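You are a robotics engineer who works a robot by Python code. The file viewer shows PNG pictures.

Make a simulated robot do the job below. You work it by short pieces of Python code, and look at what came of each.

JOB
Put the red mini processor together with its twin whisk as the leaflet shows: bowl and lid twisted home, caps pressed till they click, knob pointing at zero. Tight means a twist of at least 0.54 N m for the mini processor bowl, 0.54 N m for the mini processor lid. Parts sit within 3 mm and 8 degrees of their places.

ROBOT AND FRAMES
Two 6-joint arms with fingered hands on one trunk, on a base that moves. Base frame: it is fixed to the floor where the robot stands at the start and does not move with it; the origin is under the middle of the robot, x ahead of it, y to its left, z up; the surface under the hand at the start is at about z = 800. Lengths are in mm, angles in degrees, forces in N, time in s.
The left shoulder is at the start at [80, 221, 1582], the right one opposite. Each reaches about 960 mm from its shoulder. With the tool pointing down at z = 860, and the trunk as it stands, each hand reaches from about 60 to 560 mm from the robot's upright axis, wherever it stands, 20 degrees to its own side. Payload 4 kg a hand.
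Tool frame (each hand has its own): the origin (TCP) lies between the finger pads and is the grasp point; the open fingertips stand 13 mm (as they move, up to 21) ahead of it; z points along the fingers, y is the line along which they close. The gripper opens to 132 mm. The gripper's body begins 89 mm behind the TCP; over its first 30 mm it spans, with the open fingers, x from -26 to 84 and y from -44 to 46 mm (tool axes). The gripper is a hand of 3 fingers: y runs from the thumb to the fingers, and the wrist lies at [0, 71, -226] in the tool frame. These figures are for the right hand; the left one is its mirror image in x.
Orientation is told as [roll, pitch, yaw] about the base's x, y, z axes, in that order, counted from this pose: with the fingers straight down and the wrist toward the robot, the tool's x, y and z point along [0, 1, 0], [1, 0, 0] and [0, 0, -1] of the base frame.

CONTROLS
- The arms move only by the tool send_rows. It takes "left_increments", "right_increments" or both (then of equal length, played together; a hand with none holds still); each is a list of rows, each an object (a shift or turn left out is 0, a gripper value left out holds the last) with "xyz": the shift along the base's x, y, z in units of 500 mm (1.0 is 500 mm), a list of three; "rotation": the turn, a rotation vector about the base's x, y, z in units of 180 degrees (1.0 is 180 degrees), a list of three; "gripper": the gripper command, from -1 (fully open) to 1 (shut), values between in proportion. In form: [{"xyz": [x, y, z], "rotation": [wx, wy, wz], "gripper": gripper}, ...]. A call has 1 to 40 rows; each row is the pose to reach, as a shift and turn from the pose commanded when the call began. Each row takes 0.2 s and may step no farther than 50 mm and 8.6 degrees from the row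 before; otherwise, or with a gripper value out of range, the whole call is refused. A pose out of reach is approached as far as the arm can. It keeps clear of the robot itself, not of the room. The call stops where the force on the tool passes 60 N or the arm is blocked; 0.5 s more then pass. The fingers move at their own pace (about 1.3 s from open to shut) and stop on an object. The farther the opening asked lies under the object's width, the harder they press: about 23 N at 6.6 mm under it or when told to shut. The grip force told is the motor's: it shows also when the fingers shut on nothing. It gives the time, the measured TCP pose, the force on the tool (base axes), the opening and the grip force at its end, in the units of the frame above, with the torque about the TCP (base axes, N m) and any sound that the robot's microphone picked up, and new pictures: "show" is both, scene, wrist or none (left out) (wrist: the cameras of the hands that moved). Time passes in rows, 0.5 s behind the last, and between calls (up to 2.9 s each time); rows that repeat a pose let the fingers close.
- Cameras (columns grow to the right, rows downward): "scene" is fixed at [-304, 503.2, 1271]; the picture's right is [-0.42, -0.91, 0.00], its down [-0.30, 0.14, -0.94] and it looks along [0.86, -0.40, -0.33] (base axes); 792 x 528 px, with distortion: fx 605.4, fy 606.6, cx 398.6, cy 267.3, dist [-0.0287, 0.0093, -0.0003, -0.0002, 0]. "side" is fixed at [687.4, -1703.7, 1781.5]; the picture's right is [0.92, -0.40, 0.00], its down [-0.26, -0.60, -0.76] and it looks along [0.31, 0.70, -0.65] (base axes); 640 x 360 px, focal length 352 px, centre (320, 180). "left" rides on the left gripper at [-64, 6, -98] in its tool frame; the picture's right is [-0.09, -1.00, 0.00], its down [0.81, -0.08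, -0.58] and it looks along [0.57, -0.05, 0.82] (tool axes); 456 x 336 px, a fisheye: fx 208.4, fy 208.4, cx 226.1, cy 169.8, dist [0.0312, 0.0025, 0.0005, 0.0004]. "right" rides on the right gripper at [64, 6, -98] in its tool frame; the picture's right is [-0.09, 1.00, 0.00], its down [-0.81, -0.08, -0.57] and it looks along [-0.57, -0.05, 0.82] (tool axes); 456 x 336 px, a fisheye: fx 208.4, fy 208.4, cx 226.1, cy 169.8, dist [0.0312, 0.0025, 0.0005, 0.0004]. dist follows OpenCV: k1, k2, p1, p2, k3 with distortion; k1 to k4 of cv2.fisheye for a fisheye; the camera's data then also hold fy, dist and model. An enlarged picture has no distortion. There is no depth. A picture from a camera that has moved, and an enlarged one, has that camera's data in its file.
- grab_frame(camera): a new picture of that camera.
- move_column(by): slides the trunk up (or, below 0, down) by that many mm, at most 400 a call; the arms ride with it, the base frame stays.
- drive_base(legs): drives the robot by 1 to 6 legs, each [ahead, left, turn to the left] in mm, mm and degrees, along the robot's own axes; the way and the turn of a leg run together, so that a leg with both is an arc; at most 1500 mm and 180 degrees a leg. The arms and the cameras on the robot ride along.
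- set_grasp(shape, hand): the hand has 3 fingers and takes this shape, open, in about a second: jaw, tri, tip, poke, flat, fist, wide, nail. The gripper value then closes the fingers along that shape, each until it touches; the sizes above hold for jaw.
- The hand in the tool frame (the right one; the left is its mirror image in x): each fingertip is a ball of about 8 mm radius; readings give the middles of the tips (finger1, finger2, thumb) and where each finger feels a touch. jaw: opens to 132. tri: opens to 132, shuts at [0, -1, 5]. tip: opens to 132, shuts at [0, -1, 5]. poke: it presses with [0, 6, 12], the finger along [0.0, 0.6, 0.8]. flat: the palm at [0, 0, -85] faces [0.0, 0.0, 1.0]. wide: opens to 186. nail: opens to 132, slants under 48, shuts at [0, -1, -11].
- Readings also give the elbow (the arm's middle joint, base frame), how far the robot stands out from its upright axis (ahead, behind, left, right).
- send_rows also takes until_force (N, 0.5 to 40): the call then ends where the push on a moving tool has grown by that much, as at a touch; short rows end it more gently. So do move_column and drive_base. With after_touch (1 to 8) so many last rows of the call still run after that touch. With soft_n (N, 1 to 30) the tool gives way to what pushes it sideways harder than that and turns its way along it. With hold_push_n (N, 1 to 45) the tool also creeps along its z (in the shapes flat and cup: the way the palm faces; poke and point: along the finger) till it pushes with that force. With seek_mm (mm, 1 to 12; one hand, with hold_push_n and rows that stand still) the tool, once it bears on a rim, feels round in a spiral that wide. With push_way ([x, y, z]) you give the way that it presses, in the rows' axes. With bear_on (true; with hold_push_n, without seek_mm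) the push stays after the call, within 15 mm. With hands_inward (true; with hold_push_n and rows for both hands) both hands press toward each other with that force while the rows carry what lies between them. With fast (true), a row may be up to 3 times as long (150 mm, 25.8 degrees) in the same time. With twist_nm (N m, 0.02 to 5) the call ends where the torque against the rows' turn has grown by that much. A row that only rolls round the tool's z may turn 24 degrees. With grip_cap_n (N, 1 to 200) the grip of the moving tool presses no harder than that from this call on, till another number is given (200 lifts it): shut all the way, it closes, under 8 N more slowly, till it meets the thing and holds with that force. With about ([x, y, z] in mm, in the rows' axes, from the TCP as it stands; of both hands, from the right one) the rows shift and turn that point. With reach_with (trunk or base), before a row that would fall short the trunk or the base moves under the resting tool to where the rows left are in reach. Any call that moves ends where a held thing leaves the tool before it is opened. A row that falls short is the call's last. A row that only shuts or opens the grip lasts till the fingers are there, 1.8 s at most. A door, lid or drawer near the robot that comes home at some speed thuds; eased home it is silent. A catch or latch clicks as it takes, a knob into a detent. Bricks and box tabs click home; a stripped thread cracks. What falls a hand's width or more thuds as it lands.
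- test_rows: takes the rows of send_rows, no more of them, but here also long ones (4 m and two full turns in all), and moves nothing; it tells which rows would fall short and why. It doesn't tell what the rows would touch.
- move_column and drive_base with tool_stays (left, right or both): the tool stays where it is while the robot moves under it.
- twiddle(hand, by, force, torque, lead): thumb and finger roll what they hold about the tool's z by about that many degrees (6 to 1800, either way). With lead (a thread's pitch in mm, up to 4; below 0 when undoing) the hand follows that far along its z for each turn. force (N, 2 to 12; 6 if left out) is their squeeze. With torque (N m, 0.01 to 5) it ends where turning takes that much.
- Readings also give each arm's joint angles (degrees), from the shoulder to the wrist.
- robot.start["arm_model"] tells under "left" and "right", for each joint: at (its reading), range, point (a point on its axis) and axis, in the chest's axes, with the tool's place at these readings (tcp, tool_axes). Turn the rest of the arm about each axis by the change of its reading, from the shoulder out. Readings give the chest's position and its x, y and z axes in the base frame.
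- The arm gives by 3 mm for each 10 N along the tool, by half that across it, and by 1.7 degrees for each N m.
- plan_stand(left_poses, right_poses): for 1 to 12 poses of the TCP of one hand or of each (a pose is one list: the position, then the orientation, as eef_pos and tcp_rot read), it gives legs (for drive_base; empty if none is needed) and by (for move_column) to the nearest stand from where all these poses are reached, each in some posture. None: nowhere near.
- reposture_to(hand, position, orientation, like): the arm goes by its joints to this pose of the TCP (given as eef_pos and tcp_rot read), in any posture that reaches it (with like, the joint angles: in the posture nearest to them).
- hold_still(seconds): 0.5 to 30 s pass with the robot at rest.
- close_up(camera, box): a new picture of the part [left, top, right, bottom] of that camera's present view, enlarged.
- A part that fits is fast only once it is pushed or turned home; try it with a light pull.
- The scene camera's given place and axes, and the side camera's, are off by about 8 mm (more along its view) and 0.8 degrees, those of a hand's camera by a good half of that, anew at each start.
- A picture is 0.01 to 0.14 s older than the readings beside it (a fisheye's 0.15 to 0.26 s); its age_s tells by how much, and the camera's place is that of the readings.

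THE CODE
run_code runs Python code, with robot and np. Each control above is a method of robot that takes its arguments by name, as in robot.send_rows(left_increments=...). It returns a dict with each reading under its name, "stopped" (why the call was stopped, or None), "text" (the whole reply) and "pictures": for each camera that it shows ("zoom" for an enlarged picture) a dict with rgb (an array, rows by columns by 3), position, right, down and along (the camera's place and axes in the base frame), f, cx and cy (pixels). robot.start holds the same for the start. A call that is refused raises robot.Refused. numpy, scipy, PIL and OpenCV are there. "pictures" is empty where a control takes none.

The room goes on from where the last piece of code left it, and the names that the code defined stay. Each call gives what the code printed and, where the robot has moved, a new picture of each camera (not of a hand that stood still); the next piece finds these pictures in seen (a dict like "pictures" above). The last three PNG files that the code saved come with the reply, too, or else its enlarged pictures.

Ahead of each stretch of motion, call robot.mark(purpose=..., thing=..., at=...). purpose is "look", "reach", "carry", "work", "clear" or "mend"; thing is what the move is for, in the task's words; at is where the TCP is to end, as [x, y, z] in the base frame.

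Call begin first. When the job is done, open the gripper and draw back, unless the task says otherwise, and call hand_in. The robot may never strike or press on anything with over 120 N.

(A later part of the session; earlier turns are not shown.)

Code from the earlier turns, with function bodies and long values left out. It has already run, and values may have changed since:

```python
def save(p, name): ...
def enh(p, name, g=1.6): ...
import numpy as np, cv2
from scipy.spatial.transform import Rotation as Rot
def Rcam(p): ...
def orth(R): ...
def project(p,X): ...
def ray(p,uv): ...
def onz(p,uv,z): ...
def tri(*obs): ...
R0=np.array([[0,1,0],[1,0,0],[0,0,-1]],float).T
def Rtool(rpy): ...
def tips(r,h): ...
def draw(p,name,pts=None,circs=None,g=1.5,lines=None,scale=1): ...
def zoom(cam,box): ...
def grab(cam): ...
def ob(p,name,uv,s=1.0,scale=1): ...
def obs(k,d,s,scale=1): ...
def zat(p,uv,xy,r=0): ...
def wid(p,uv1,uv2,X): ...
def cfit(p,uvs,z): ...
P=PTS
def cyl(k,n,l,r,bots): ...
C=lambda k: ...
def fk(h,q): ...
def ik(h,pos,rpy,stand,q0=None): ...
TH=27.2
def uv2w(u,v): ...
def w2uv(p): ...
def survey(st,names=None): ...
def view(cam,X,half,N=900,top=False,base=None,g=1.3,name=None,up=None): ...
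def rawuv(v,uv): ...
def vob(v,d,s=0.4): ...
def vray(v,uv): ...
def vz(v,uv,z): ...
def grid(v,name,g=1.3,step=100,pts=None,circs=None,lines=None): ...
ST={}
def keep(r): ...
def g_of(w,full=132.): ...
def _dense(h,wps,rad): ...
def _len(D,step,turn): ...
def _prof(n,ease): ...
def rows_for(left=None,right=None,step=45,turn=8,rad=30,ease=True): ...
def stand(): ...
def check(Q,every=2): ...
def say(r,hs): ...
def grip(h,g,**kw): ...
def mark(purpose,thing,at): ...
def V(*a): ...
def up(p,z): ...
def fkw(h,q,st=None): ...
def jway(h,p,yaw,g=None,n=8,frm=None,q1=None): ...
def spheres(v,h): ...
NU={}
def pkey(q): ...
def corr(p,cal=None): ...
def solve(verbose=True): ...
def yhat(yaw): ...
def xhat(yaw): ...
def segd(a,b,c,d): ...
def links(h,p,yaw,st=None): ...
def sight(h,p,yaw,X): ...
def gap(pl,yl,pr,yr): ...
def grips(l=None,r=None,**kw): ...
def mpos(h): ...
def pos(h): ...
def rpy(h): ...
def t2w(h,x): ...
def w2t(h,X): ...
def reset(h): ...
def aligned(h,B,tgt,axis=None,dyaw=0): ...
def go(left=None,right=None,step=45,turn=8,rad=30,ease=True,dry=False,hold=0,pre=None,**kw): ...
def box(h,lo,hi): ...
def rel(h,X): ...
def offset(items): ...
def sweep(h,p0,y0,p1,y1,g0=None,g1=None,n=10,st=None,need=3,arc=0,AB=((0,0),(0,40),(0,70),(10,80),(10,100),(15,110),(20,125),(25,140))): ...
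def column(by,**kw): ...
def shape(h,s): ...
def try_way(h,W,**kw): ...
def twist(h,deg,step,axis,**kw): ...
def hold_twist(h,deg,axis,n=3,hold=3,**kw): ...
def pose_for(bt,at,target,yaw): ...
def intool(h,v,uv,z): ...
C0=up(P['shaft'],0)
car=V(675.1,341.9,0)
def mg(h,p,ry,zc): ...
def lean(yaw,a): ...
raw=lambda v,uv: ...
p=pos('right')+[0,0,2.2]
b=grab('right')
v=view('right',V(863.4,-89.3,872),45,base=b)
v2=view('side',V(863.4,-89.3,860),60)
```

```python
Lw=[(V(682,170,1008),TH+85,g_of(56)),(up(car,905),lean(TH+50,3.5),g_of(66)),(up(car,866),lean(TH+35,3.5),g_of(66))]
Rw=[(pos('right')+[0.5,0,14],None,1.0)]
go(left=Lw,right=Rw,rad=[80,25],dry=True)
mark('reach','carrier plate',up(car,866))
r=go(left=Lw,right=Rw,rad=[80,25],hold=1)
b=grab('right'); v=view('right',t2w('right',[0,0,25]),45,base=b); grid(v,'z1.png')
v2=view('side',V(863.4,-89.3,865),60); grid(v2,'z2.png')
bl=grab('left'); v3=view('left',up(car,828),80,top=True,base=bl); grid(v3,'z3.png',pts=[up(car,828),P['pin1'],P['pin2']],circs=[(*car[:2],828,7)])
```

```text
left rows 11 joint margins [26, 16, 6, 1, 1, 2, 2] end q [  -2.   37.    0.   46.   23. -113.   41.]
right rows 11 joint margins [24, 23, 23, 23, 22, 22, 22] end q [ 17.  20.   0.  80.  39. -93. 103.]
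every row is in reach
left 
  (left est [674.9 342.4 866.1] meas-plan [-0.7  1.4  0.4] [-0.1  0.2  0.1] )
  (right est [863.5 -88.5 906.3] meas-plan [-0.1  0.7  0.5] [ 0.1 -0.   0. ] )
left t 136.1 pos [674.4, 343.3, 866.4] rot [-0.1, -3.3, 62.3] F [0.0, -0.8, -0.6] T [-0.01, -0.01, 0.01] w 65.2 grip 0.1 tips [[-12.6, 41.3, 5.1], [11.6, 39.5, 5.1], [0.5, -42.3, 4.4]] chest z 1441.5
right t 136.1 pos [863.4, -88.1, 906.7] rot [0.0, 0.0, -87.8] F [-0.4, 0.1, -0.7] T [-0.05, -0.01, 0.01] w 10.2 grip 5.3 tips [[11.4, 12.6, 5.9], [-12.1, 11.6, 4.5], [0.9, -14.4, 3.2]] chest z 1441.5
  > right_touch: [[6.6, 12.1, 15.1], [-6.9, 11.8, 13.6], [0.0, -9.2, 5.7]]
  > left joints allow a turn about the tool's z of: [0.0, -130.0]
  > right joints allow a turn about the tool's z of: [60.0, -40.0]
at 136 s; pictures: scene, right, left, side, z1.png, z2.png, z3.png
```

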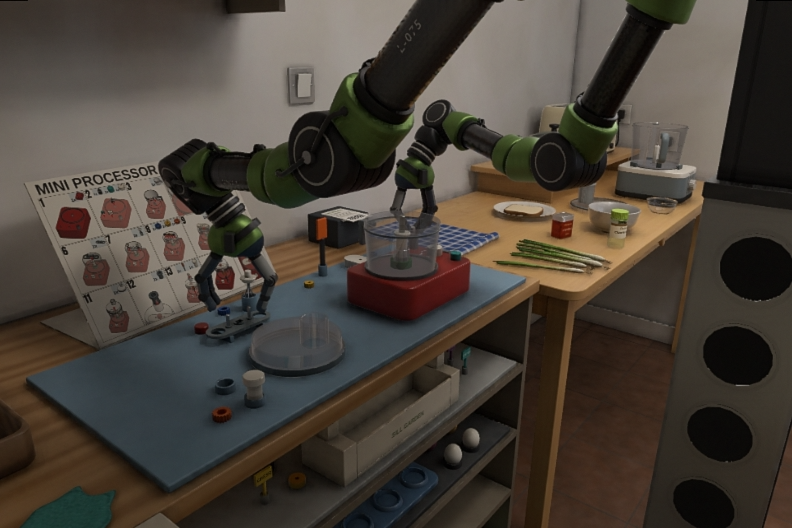

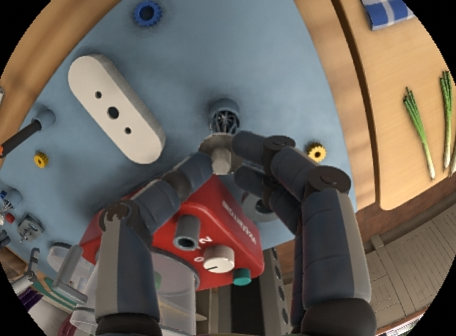

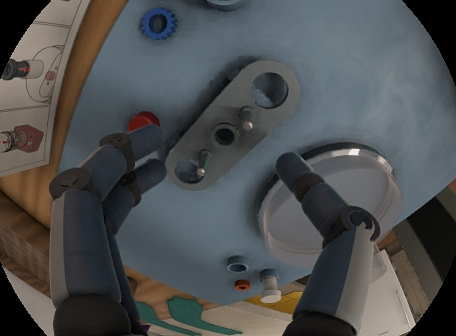

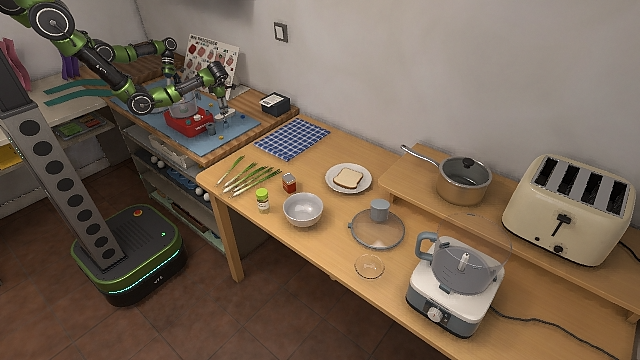

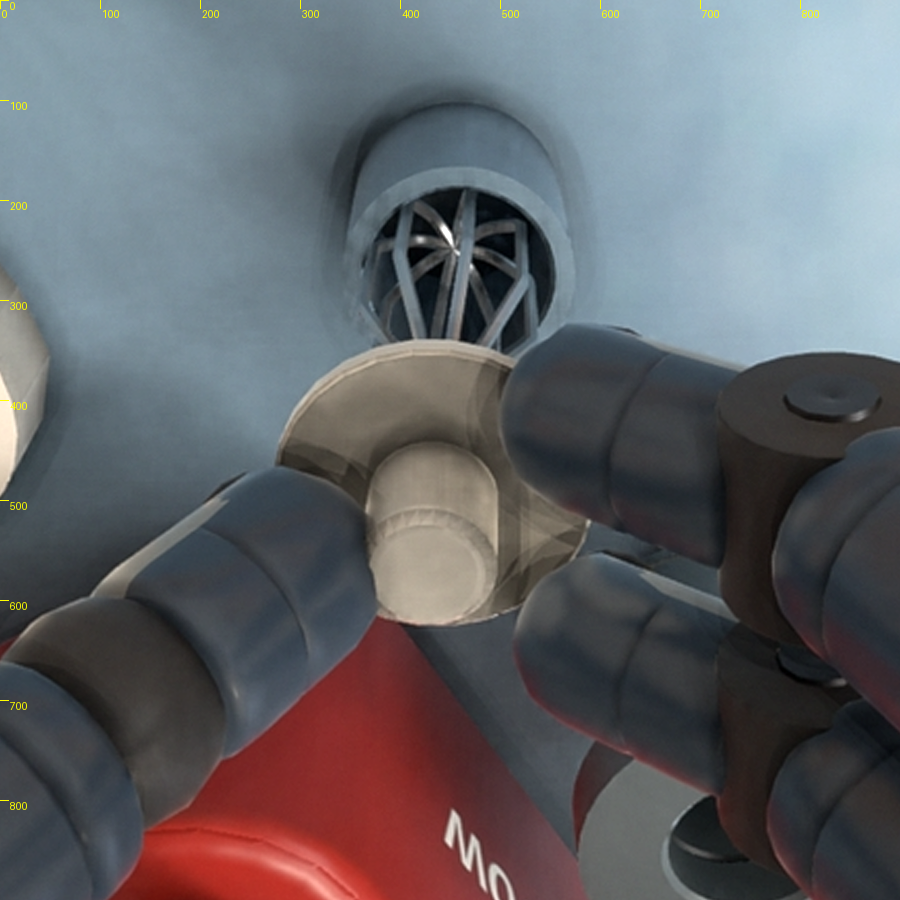

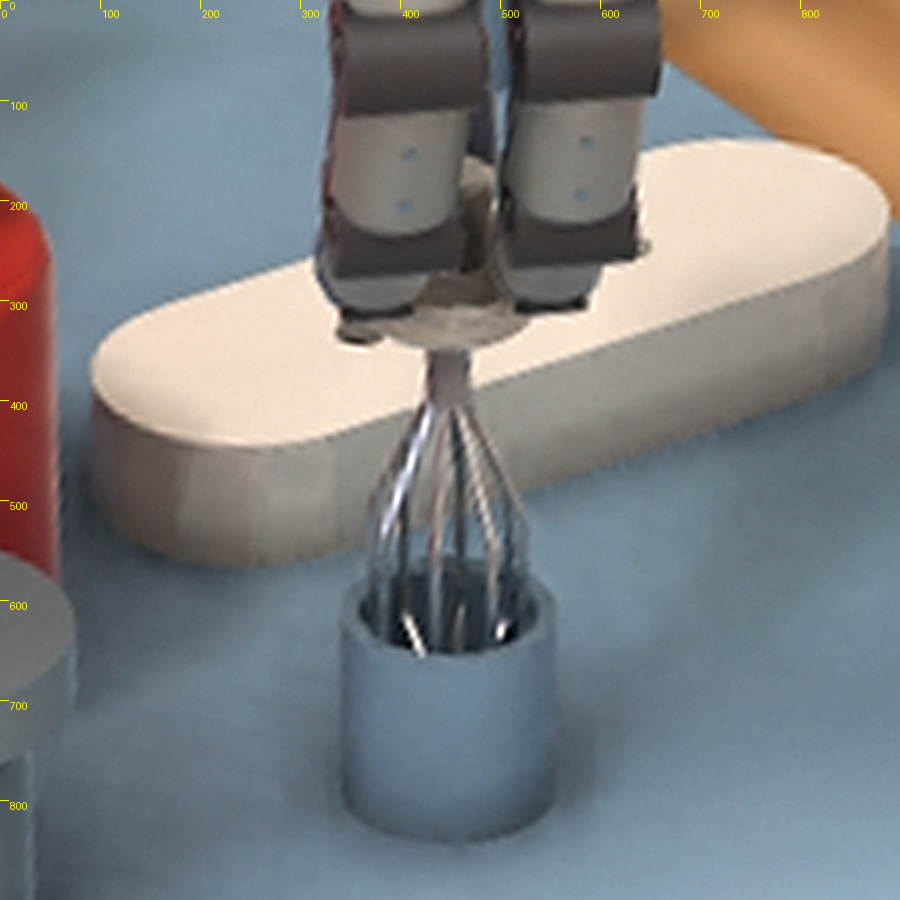

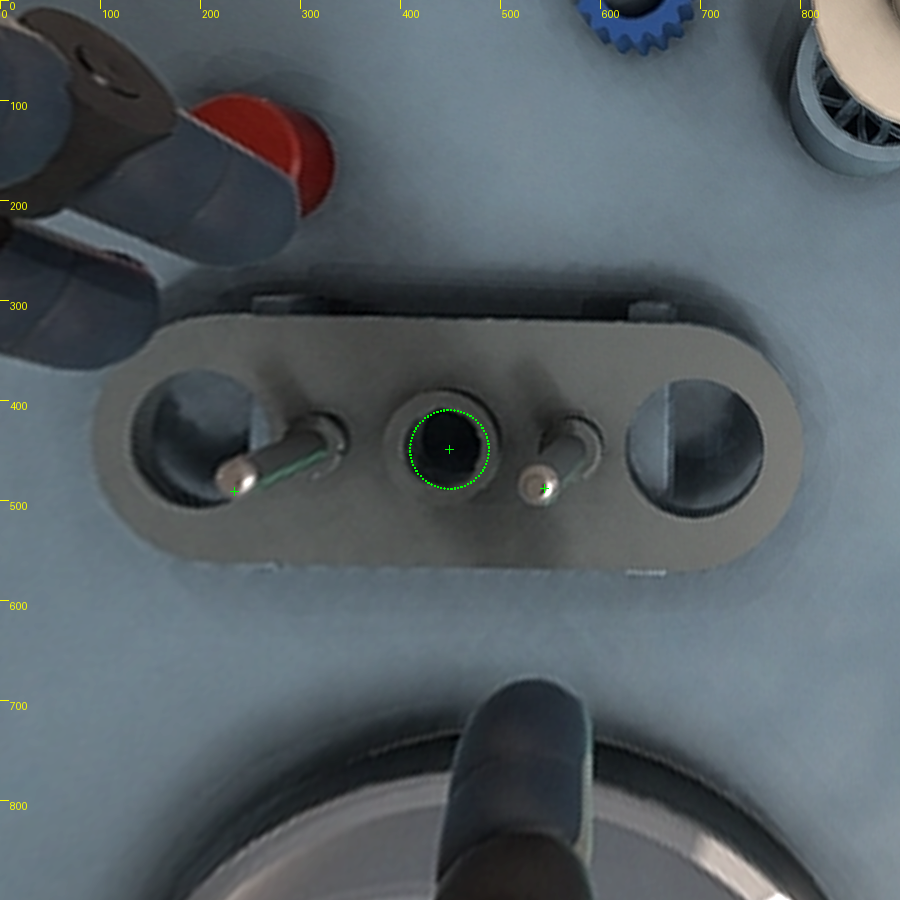

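```python
A=vz(v3,(197,438),828); B=vz(v3,(695,449),828)
cc=rel('left',(A+B)/2); print(cc,np.degrees(np.arctan2(*(B-A)[[1,0]])),np.linalg.norm(B-A))
yc=26.3
for a in(1,2,3,3.5,4):
    print(a,[round(ik('left',up(cc,z),lean(yc,a),stand(),np.array(ST['left_joint angles']))[2],1) for z in(830,836,842,850)],[round(ik('left',up(cc,z),lean(yc,a),stand(),np.array(ST['left_joint angles']))[1],1) for z in(830,836,842,850)])
for z,y in((866,62),(858,50),(850,40),(842,30),(838,26.3)):
    print(z,y,ik('left',up(cc,z),lean(y,3.5),stand(),np.array(ST['left_joint angles']))[1:])
```

```text
[676.2 342.  827.7] -64.06536366541086 88.55492820076121
1 [10.1, 10.1, 10.1, 5.2] [5.1, 3.0, 1.0, 0.0]
2 [10.1, 10.1, 7.0, 3.3] [2.5, 0.4, 0.0, 0.0]
3 [12.3, 7.7, 5.0, 2.2] [0.0, 0.0, 0.0, 0.0]
3.5 [9.8, 6.7, 4.4, 1.8] [0.0, 0.0, 0.0, 0.0]
4 [8.6, 6.1, 4.0, 1.5] [0.0, 0.0, 0.0, 0.0]
866 62 (7.428488654295467e-12, 2.1785668779136387)
858 50 (2.6760923528101744e-12, 1.5483008445183515)
850 40 (3.832068290832732e-13, 2.460176305600868)
842 30 (4.71126262525795e-13, 4.479515358296027)
838 26.3 (3.445244099342167e-12, 5.921974326634285)
at 136 s; pictures: none, as the robot has not moved
```

```python
yc=26.0
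tg=up(cc,830.2)-1.0*yhat(yc)
mark('reach','carrier plate',tg)
r=go(left=[(up(tg,854),lean(44,3.3),g_of(62)),(up(tg,844),lean(yc+2,3.3),g_of(58)),(tg,lean(yc,3.3),g_of(58))],step=12,turn=7,rad=5,hold=1)
bl=grab('left'); v3=view('left',up(cc,828),70,top=True,base=bl); grid(v3,'z3.png',pts=[up(cc,828)],circs=[(*cc[:2],828,7)])
v2=view('scene',up(cc,835),70); grid(v2,'z2.png',pts=tips(ST,'left')); print(tips(ST,'left'))
```

```text
(left est [675.8 341.7 830.1] meas-plan [ 1.4  0.2 -0.3] [-0.1  0.2 -0.3] )
left t 139.0 pos [676.7, 341.8, 829.9] rot [-0.1, -3.1, 25.7] F [-0.5, 0.2, 0.1] T [-0.01, -0.01, 0.01] w 58.2 grip 0.1 tips [[-12.3, 36.5, 4.9], [12.6, 36.4, 5.6], [-0.4, -37.8, 3.6]] chest z 1441.5
  > right_touch: [[7.8, 11.5, 14.7], [-7.4, 11.1, 14.2], [0.1, -9.1, 5.1]]
  > left joints allow a turn about the tool's z of: [180.0, -170.0]
[[715.1 346.6 827. ]
 [704.3 369.  826.3]
 [643.  325.1 824.3]]
at 139 s; pictures: scene, left, side, z3.png, z2.png
```

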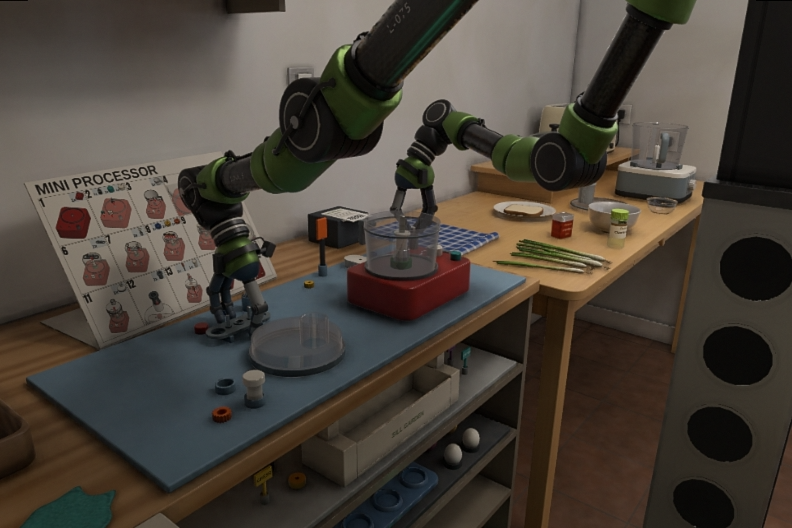

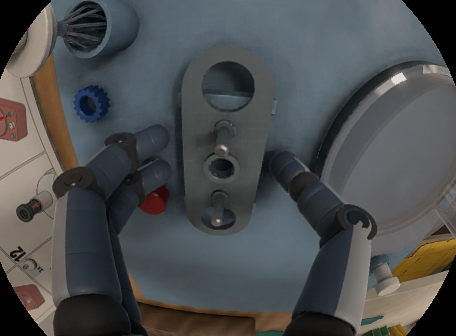

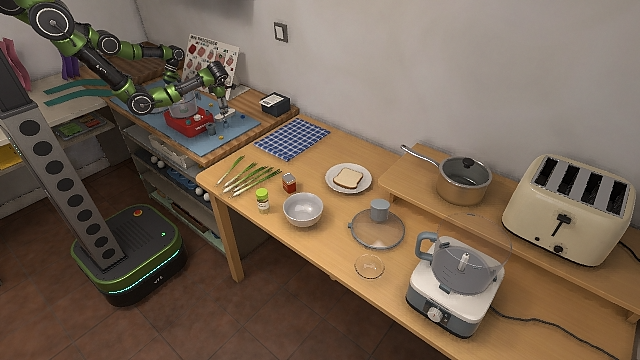

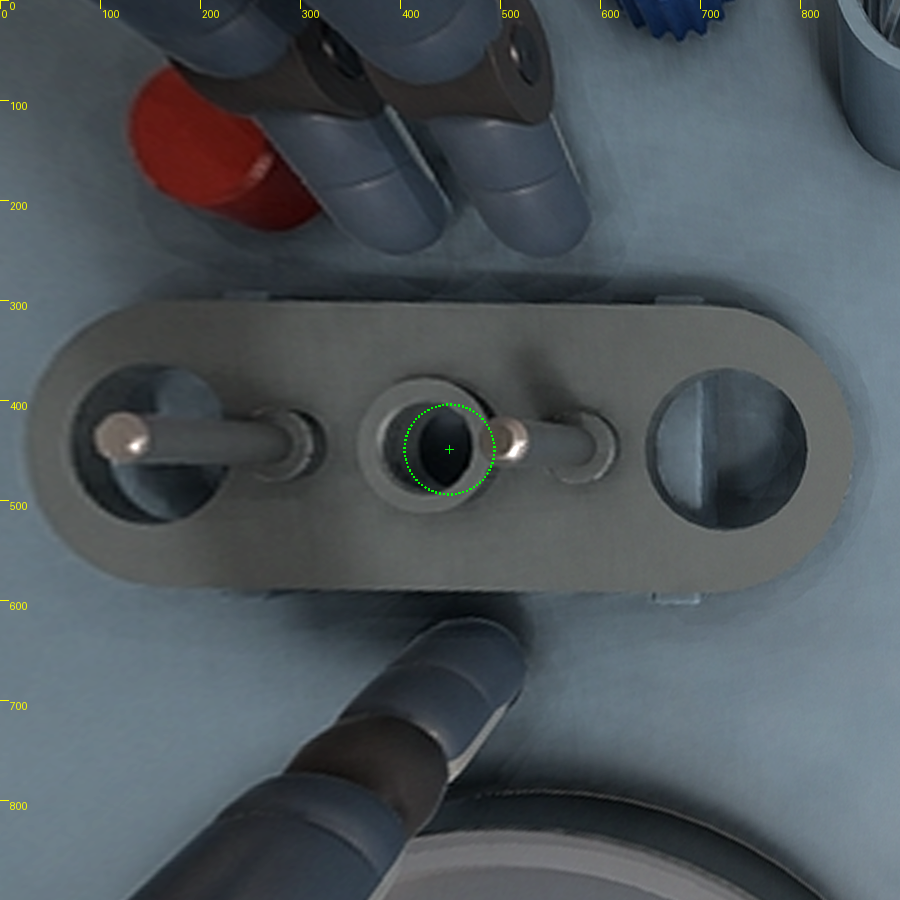

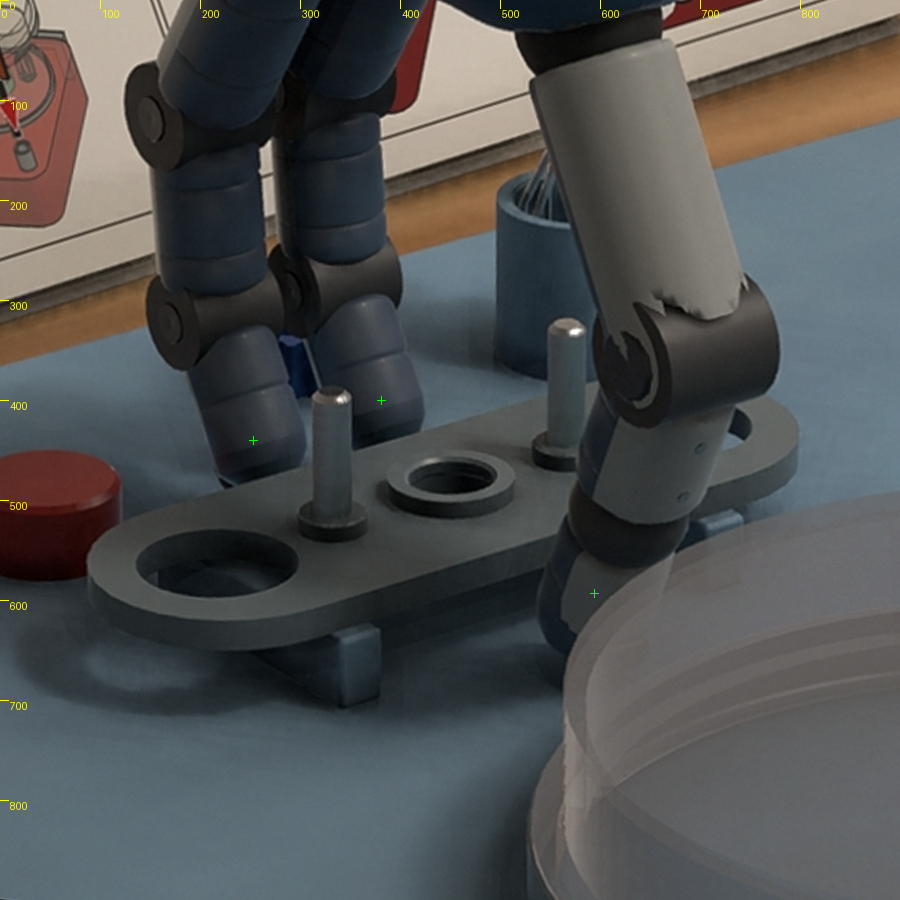

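```python
print(tri(vray(v2,(217,563)),vray(v3,(150,443))), tri(vray(v2,(451,474)),vray(v3,(425,445))),tri(vray(v2,(332,392)),vray(v3,(122,437))),tri(vray(v2,(567,324)),vray(v3,(503,440))))
tg=pos('left')+[0,0,1.3]-1.0*yhat(yc)
mark('reach','carrier plate',tg)
r=go(left=[(tg,None,g_of(50))],grip_cap_n=8)
r=grips(l=g_of(30))
bl=grab('left'); v3=view('left',up(cc,829),70,top=True,base=bl); grid(v3,'z3.png',pts=[up(cc,829)],circs=[(*cc[:2],829,7)])
v2=view('scene',up(cc,835),70); grid(v2,'z2.png',pts=tips(ST,'left')); print(tips(ST,'left'))
```

```text
(array([656. , 382.1, 828.5]), array([1., 1.])) (array([675.9, 342.6, 831.5]), array([0.8, 0.8])) (array([666. , 362.5, 851.1]), array([0.7, 0.7])) (array([686.2, 322.4, 851. ]), array([0.7, 0.7]))
  (left est [674.4 341.5 831.5] meas-plan [-1.3  0.7  0.3] [-0.1  0.2 -0.2] )
left t 139.7 pos [673.6, 341.9, 831.7] rot [-0.1, -3.0, 25.7] F [0.2, -0.4, -0.3] T [-0.04, 0.01, 0.0] w 47.5 grip 0.1 tips [[-11.6, 32.2, 4.7], [11.9, 31.4, 4.8], [-0.3, -31.5, 4.0]] chest z 1441.5
  > right_touch: [[5.9, 11.6, 15.6], [-6.1, 10.7, 14.9], [-0.1, -9.1, 5.2]]
  > left joints allow a turn about the tool's z of: [180.0, -170.0]
left t 140.8 pos [673.8, 341.9, 831.8] rot [-0.1, -3.1, 25.7] F [-0.3, -1.1, 0.4] T [-0.02, -0.01, 0.01] w 40.9 grip 7.7 tips [[-12.2, 29.2, 4.8], [11.6, 29.0, 5.2], [0.4, -28.1, 3.8]] chest z 1441.5
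  > left_mean force: [0.03, 0.16, -0.11]
  > left_touch: [[-11.9, 22.9, 4.7], [10.8, 22.3, 5.4], [0.5, -21.6, 3.9]]
  > right_mean force: [0.14, -1.1, -0.27]
  > right_touch: [[6.6, 12.5, 15.0], [-6.4, 11.3, 13.6], [0.6, -9.3, 5.2]]
  > left joints allow a turn about the tool's z of: [180.0, -170.0]
[[705.6 343.7 828.6]
 [695.1 365.  828.2]
 [648.5 330.2 826.5]]
at 141 s; pictures: scene, left, side, z3.png, z2.png
```

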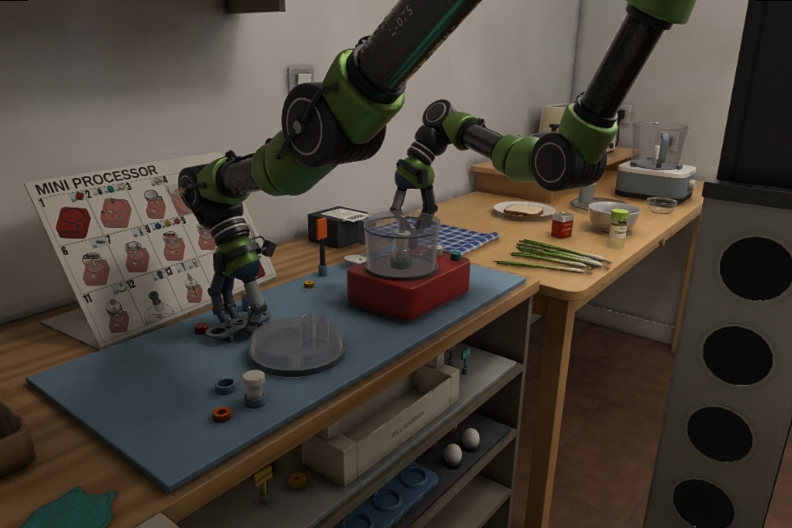

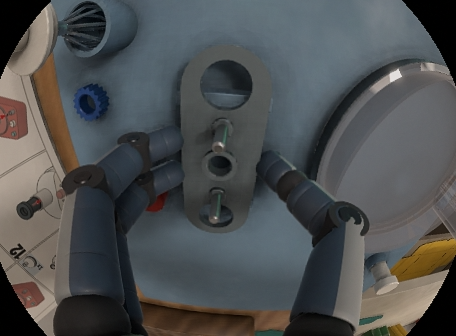

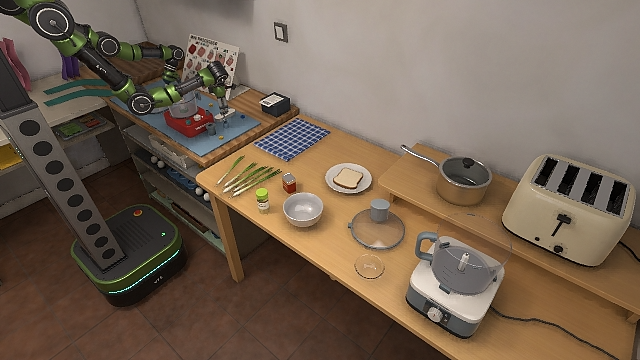

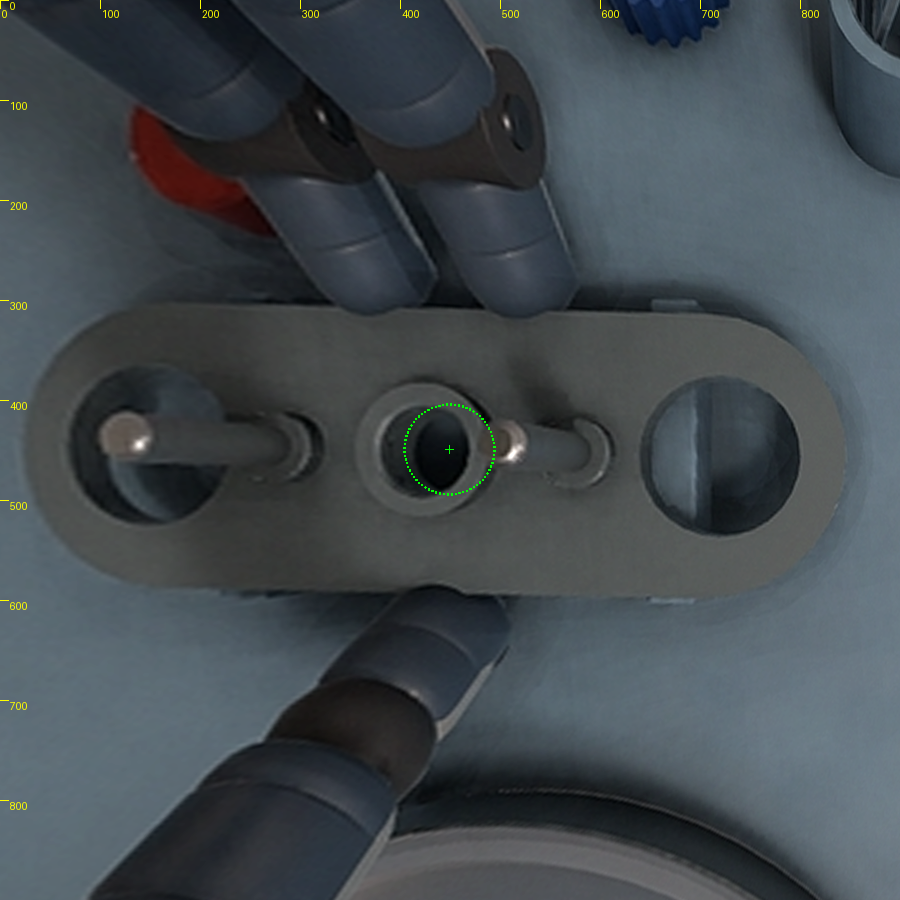

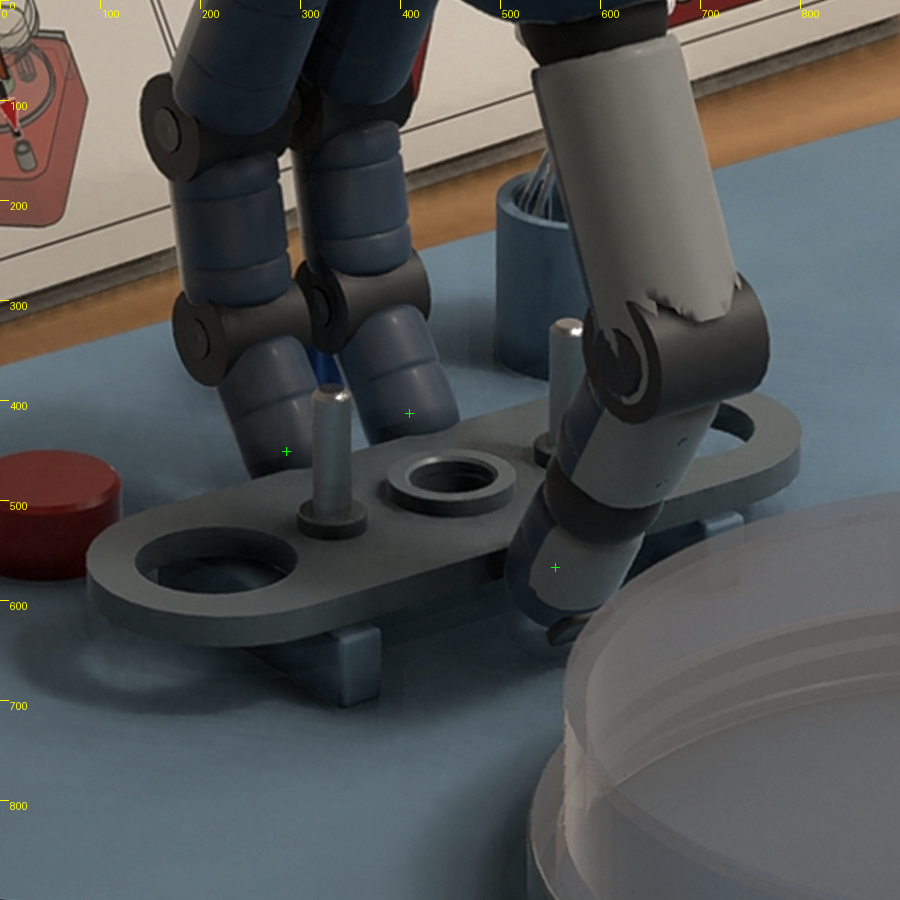

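```python
H=rel('left',vz(v3,(421,450),831.7)); print(H, pos('left'))
btc=Rtool(rpy('left')).T@(H-pos('left')); atc=Rtool(rpy('left')).T@V(0,0,1); print(btc,atc)
A=vz(v3,(146,444),829); B=vz(v3,(721,455),829); ang=np.degrees(np.arctan2(*(B-A)[[1,0]])); print(ang, rpy('left'))
yp=rpy('left')[2]+(26.8-ang); pp,rr=pose_for(btc,atc,up(C0,1016),yp); print(pp,rr)
p0=pos('left')
Lw=[(up(p0,843),lean(28,3.3),None),(up(p0,868),lean(62,3.3),None),(up(p0,935)+[3,-10,0],lean(88,3.3),None),(V(684,190,1020),lean(106,3.3),None),(pp,rr,None)]
go(left=Lw,rad=[5,12,30,70],step=40,dry=True)
```

```text
[675.5 343.8 831.4] [674.4 341.5 831.5]
[1.6 1.9 0.2] [-0.   0.1 -1. ]
-63.89595948894968 [-0.1 -3.1 25.8]
[ 689.    24.6 1016.1] [ -0.1  -3.1 116.5]
left rows 18 joint margins [3, 1, 1, -0.6, 1, 2, 6, 13, 19, 20] end q [-34.  24.   0.  95.  30. -95. 133.]
left hand would fall short: row 7, 8 (row 7: joint 5 at its end (1 is at the shoulder); short by 21.0 mm and 7.0 degrees; another posture of the arm reaches the last pose; with reach_with the robot looks for a place from which the rows are in reach)
left
at 141 s; pictures: scene, side
```

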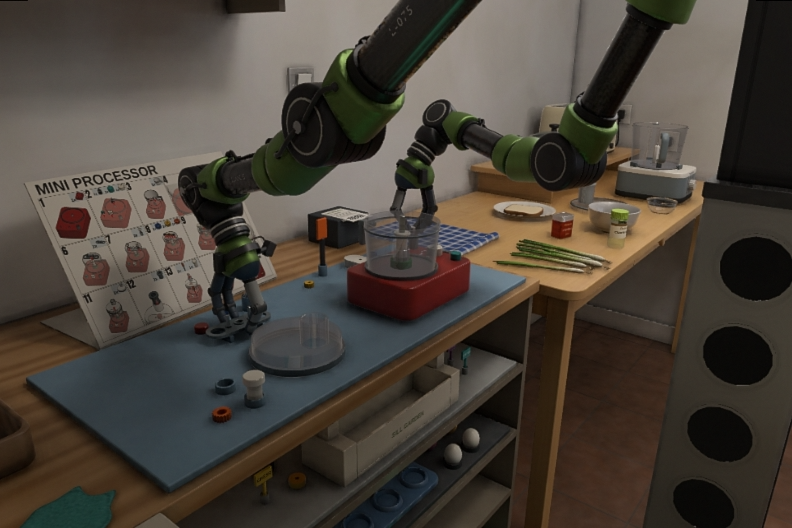

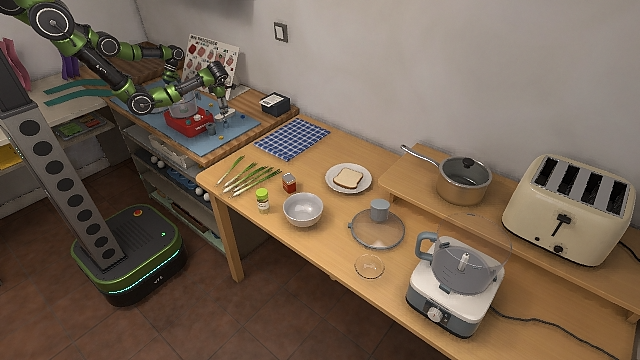

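```python
Lw=[(up(p0,843),lean(29,3.3),None),(up(p0,866),lean(68,3.3),None),(up(p0,930)+[3,-10,0],lean(100,3.3),None),(V(684,190,1020),lean(113,3.3),None),(pp,rr,None)]
go(left=Lw,rad=[5,12,30,70],step=40,dry=True)
mark('carry','carrier plate',pp)
r=go(left=Lw,rad=[5,12,30,70],step=40,hold=1)
bl=grab('left'); v3=view('left',up(C0,1005),75,base=bl); grid(v3,'z3.png',pts=[up(C0,985),t2w('left',btc)])
v2=view('scene',up(C0,1000),75); grid(v2,'z2.png',pts=[up(C0,985),t2w('left',btc)])
v1=view('side',up(C0,1000),75); grid(v1,'z1.png',pts=[up(C0,985),t2w('left',btc)])
```

```text
left rows 19 joint margins [4, 2, 2, 3, 5, 7, 8, 11, 17, 20, 20] end q [-34.  24.   0.  95.  30. -95. 133.]
every row is in reach
left 
  (left est [ 688.6   24.5 1016.1] meas-plan [-1.2 -0.2  0.1] [-0.1 -0.2  0.1] )
left t 145.8 pos [687.8, 24.4, 1016.2] rot [-0.2, -3.3, 116.6] F [-0.1, 0.8, 0.0] T [-0.01, 0.02, -0.01] w 40.8 grip 7.8 tips [[-12.4, 27.8, 4.9], [11.6, 29.0, 5.2], [0.4, -28.1, 3.8]] chest z 1442.2
  > left_touch: [[-12.4, 22.7, 5.8], [10.4, 23.2, 5.1], [0.0, -20.7, 4.1]]
  > right_touch: [[6.5, 12.1, 14.2], [-7.1, 11.8, 13.6], [-0.4, -10.3, 6.5]]
  > left joints allow a turn about the tool's z of: [40.0, -40.0]
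at 146 s; pictures: scene, left, side, z3.png, z2.png, z1.png
```

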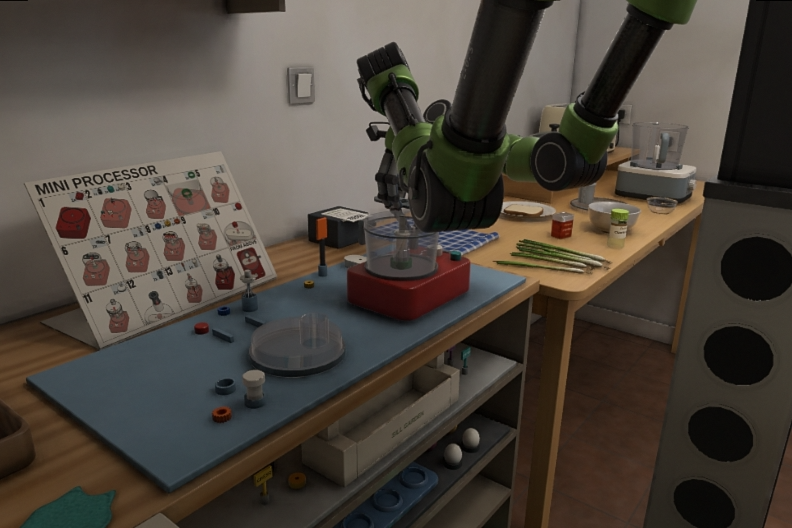

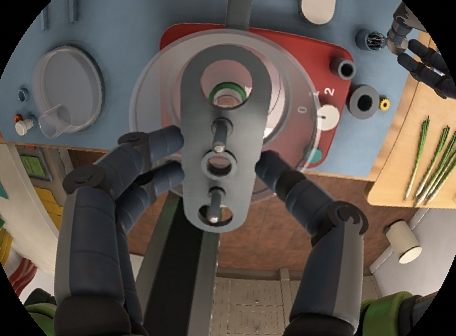

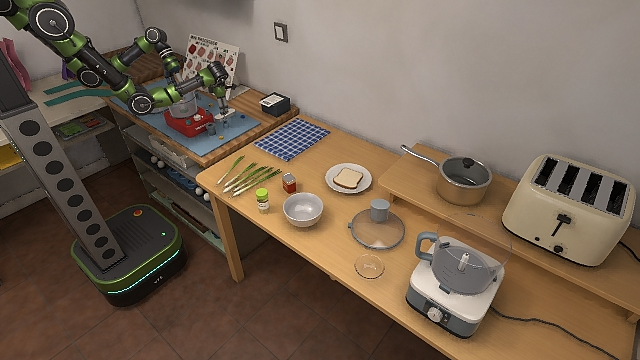

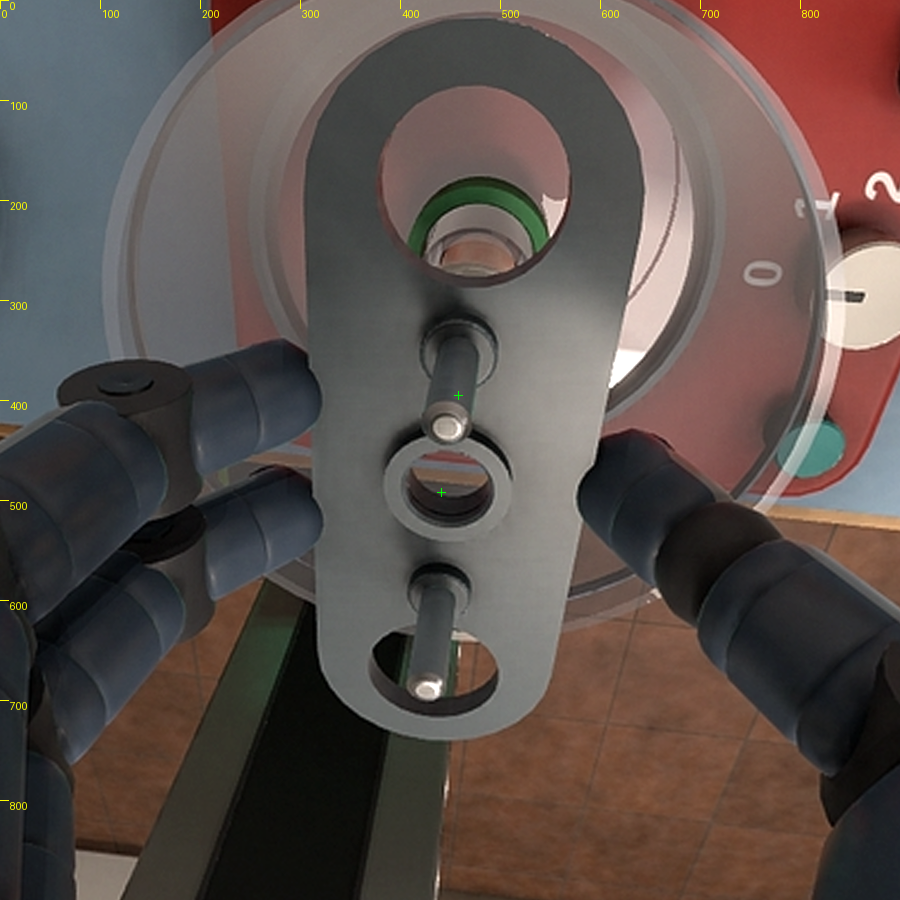

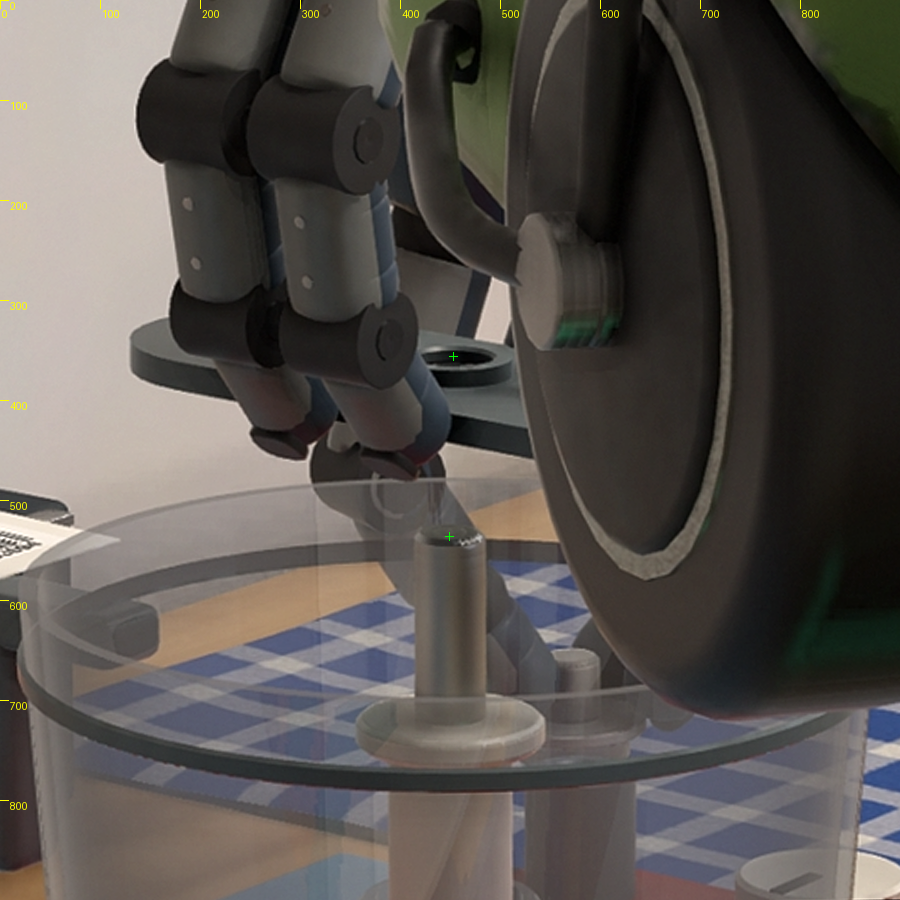

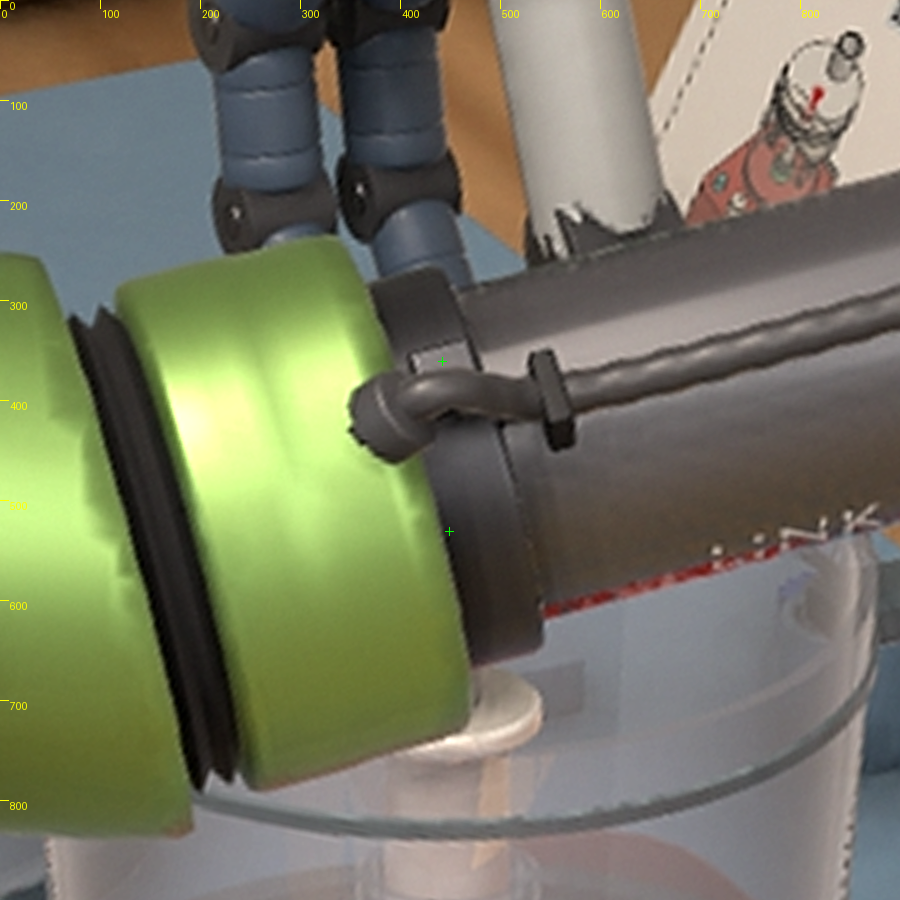

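```python
g=robot.grab_frame(camera='left'); print([k for k in g if k!='pictures'][:30]); print(g['text'][:600])
st0=robot.start
MOUNT={}
for h in('left','right'):
    pc=st0['pictures'][h]; Rt=Rtool(st0[h+'_tcp_rot'])
    MOUNT[h]=(Rt.T@(np.array(pc['position'])-st0[h+'_eef_pos']), orth(Rcam(pc))@Rt); print(h,MOUNT[h])
def toolof(p):
    h=p['cam']; Rt=MOUNT[h][1].T@orth(Rcam(p)); Rt=Rt.T
    return np.array(p['position'])-Rt@MOUNT[h][0], Rt
t,Rt=toolof(bl); print(t,Rot.from_matrix(Rt@R0.T).as_euler('xyz',degrees=True),mpos('left'),pos('left'))
t,Rt=toolof(v3['raw']); print(t)
```

```text
['stopped', 'text', 'taken']
taken
left (array([-65.2,   6.2, -98.1]), array([[-0.1, -1. ,  0. ],
       [ 0.8, -0.1, -0.6],
       [ 0.6, -0.1,  0.8]]))
right (array([ 63.5,   7.4, -97.6]), array([[-0.1,  1. , -0. ],
       [-0.8, -0.1, -0.6],
       [-0.6, -0.1,  0.8]]))
[ 686.6   23.5 1015.2] [ -0.4  -3.3 116.5] [ 687.8   24.4 1016.2] [ 688.6   24.5 1016.1]
[ 686.6   23.5 1015.2]
at 146 s; pictures: none, as the robot has not moved
```

```python
np.set_printoptions(precision=2)
print([np.round(v,1).tolist() for v in NU.values()])
for h in('left','right'):
    p=grab(h); Rt=Rtool(ST[h+'_tcp_rot'])
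    print(h,p['position'],p.get('age_s'),'mount by last reading',Rt.T@(np.array(p['position'])-mpos(h)),'by est',Rtool(rpy(h)).T@(np.array(p['position'])-pos(h)))
    print(orth(Rcam(p))@Rt); print(orth(Rcam(p))@Rtool(rpy(h)))
print(bl['position'], {k:v['position'] for k,v in seen.items()})
t=robot.test_rows(left_increments=[dict(xyz=[0,0,0])]); print(t['text'])
```

```text
[[0.2, -0.2, -0.6], [-0.2, -0.5, -0.3], [-0.3, -0.6, 0.1], [1.9, 0.1, 0.2], [-0.0, -0.0, 0.3], [0.2, -0.5, 0.2], [-0.4, 0.1, -0.7], [-0.5, 0.9, 1.0], [-0.1, 0.1, 2.1], [-0.8, 0.5, 5.1]]
left [ 744.1   52.7 1113.9] 0.187 mount by last reading [-63.35   5.72 -97.31] by est [-62.45   5.82 -97.48]
[[-0.09 -1.    0.  ]
 [ 0.82 -0.08 -0.57]
 [ 0.57 -0.05  0.82]]
[[-0.09 -1.    0.  ]
 [ 0.82 -0.08 -0.57]
 [ 0.57 -0.05  0.82]]
right [ 929.1  -92.1 1004.7] 0.222 mount by last reading [ 65.03   6.31 -98.11] by est [ 65.37   6.07 -98.4 ]
[[-0.09  1.   -0.  ]
 [-0.81 -0.08 -0.57]
 [-0.57 -0.05  0.82]]
[[-0.09  1.   -0.  ]
 [-0.81 -0.08 -0.58]
 [-0.57 -0.05  0.82]]
[ 744.1   52.7 1113.9] {'scene': array([-304. ,  503.2, 1271. ]), 'right': array([ 929.1,  -92.1, 1004.7]), 'left': array([ 744.1,   52.7, 1113.9]), 'side': array([  687.4, -1703.7,  1781.5])}
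every row is in reach
left fingertips at the last pose, as now bent (base frame): [[687.0, 55.0, 1013.0], [665.0, 45.0, 1013.0], [701.0, 0.0, 1010.0]]
at 146 s; pictures: scene, side
```

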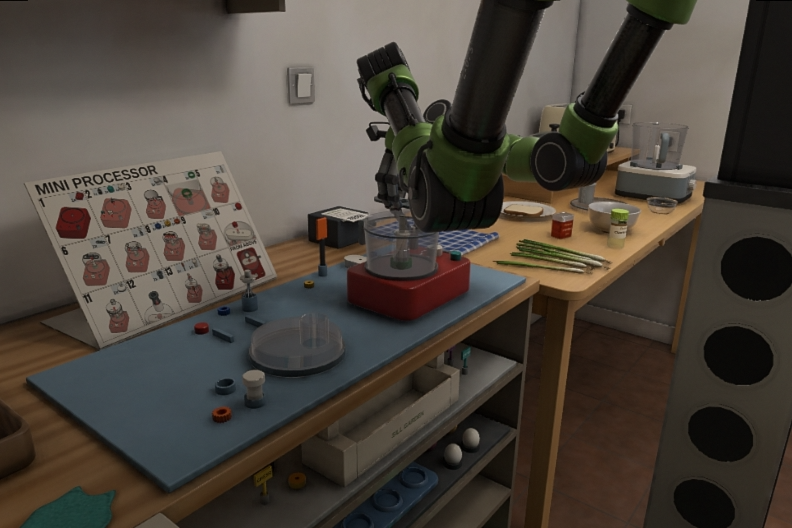

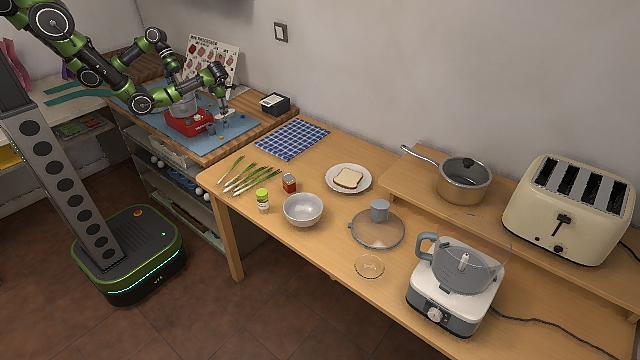

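```python
d=offset([(v3,(447.5,484.5),(478.5,245),0.4,up(C0,1016)),(v2,(452,358),(450,537),0.3,up(C0,1000))])
print(tri(vray(v3,(447.5,484.5)),vray(v2,(452,358))))
grid(v3,'z3.png',circs=[(*C0[:2],976.5,72),(*C0[:2],976.5,69.5),(*C0[:2],900,19)],pts=[up(C0,z) for z in(900,920,952,985)])
print([zat(v2['raw'],rawuv(v2,u)[0],C0) for u in((452,358),(450,537),(450,725))])
```

```text
shift [-1.84  1.26] residuals [-0. -0.]
(array([ 686.86,   25.1 , 1015.54]), array([0., 0.]))
[1015.7, 984.9, 952.2]
at 146 s; pictures: z3.png
```

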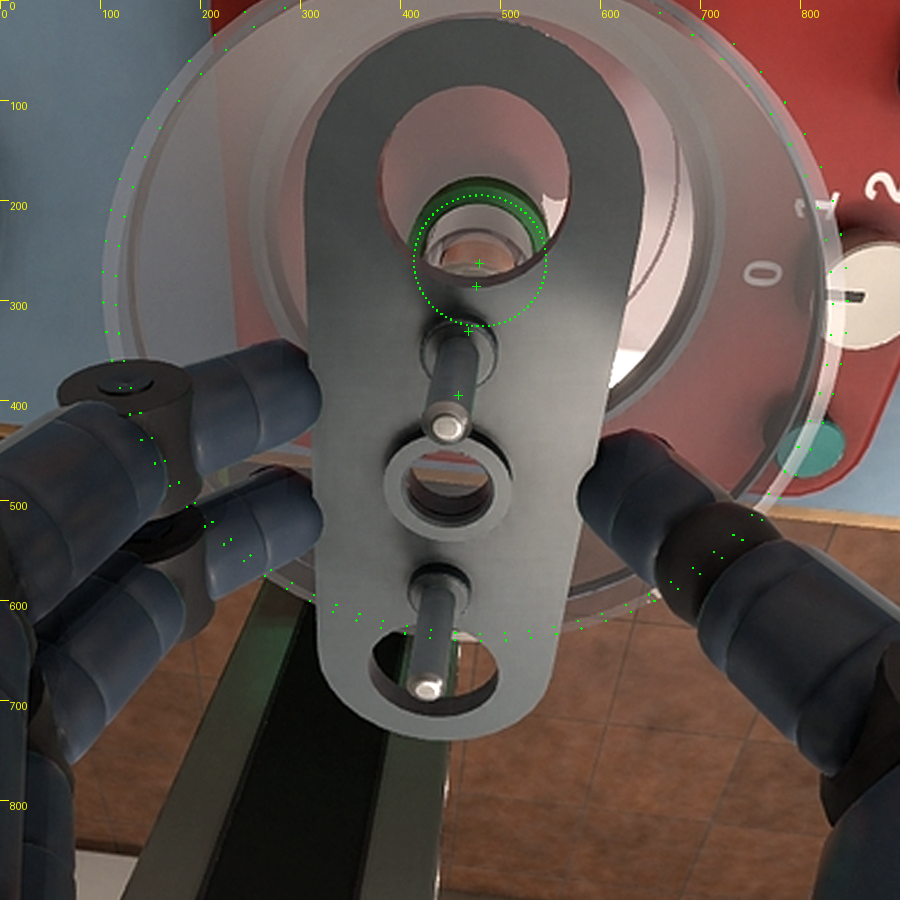

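```python
p1=pos('left')+[-0.5,0.6,0]
mark('carry','carrier plate',up(p1,960))
r=go(left=[(up(p1,1004),None,None),(up(p1,958),None,None)],step=5,rad=3,ease=False,until_force=5)
bl=grab('left'); v3=view('left',up(C0,960),75,base=bl); grid(v3,'z3.png',pts=[up(C0,985)])
v2=view('scene',up(C0,965),75); grid(v2,'z2.png',pts=[up(C0,985),t2w('left',btc)])
```

```text
(left est [688.06  25.15 958.  ] meas-plan [-0.26  0.45  3.4 ] [-0.19 -0.1   0.05] )
left t 148.6 pos [687.8, 25.6, 961.4] rot [-0.3, -3.3, 116.6] F [0.1, 0.2, 3.9] T [-0.01, 0.05, 0.01] w 40.9 grip 8.1 tips [[-12.4, 27.8, 4.9], [12.1, 28.5, 5.3], [0.4, -28.1, 3.8]] chest z 1442.3
  > left_touch: [[-12.2, 22.9, 4.8], [12.1, 21.4, 5.0], [0.2, -22.0, 3.5]]
  > right_touch: [[6.9, 12.4, 14.9], [-6.6, 10.9, 14.3], [-0.7, -10.0, 6.8]]
  > left joints allow a turn about the tool's z of: [50.0, -40.0]
at 149 s; pictures: scene, left, side, z3.png, z2.png
```

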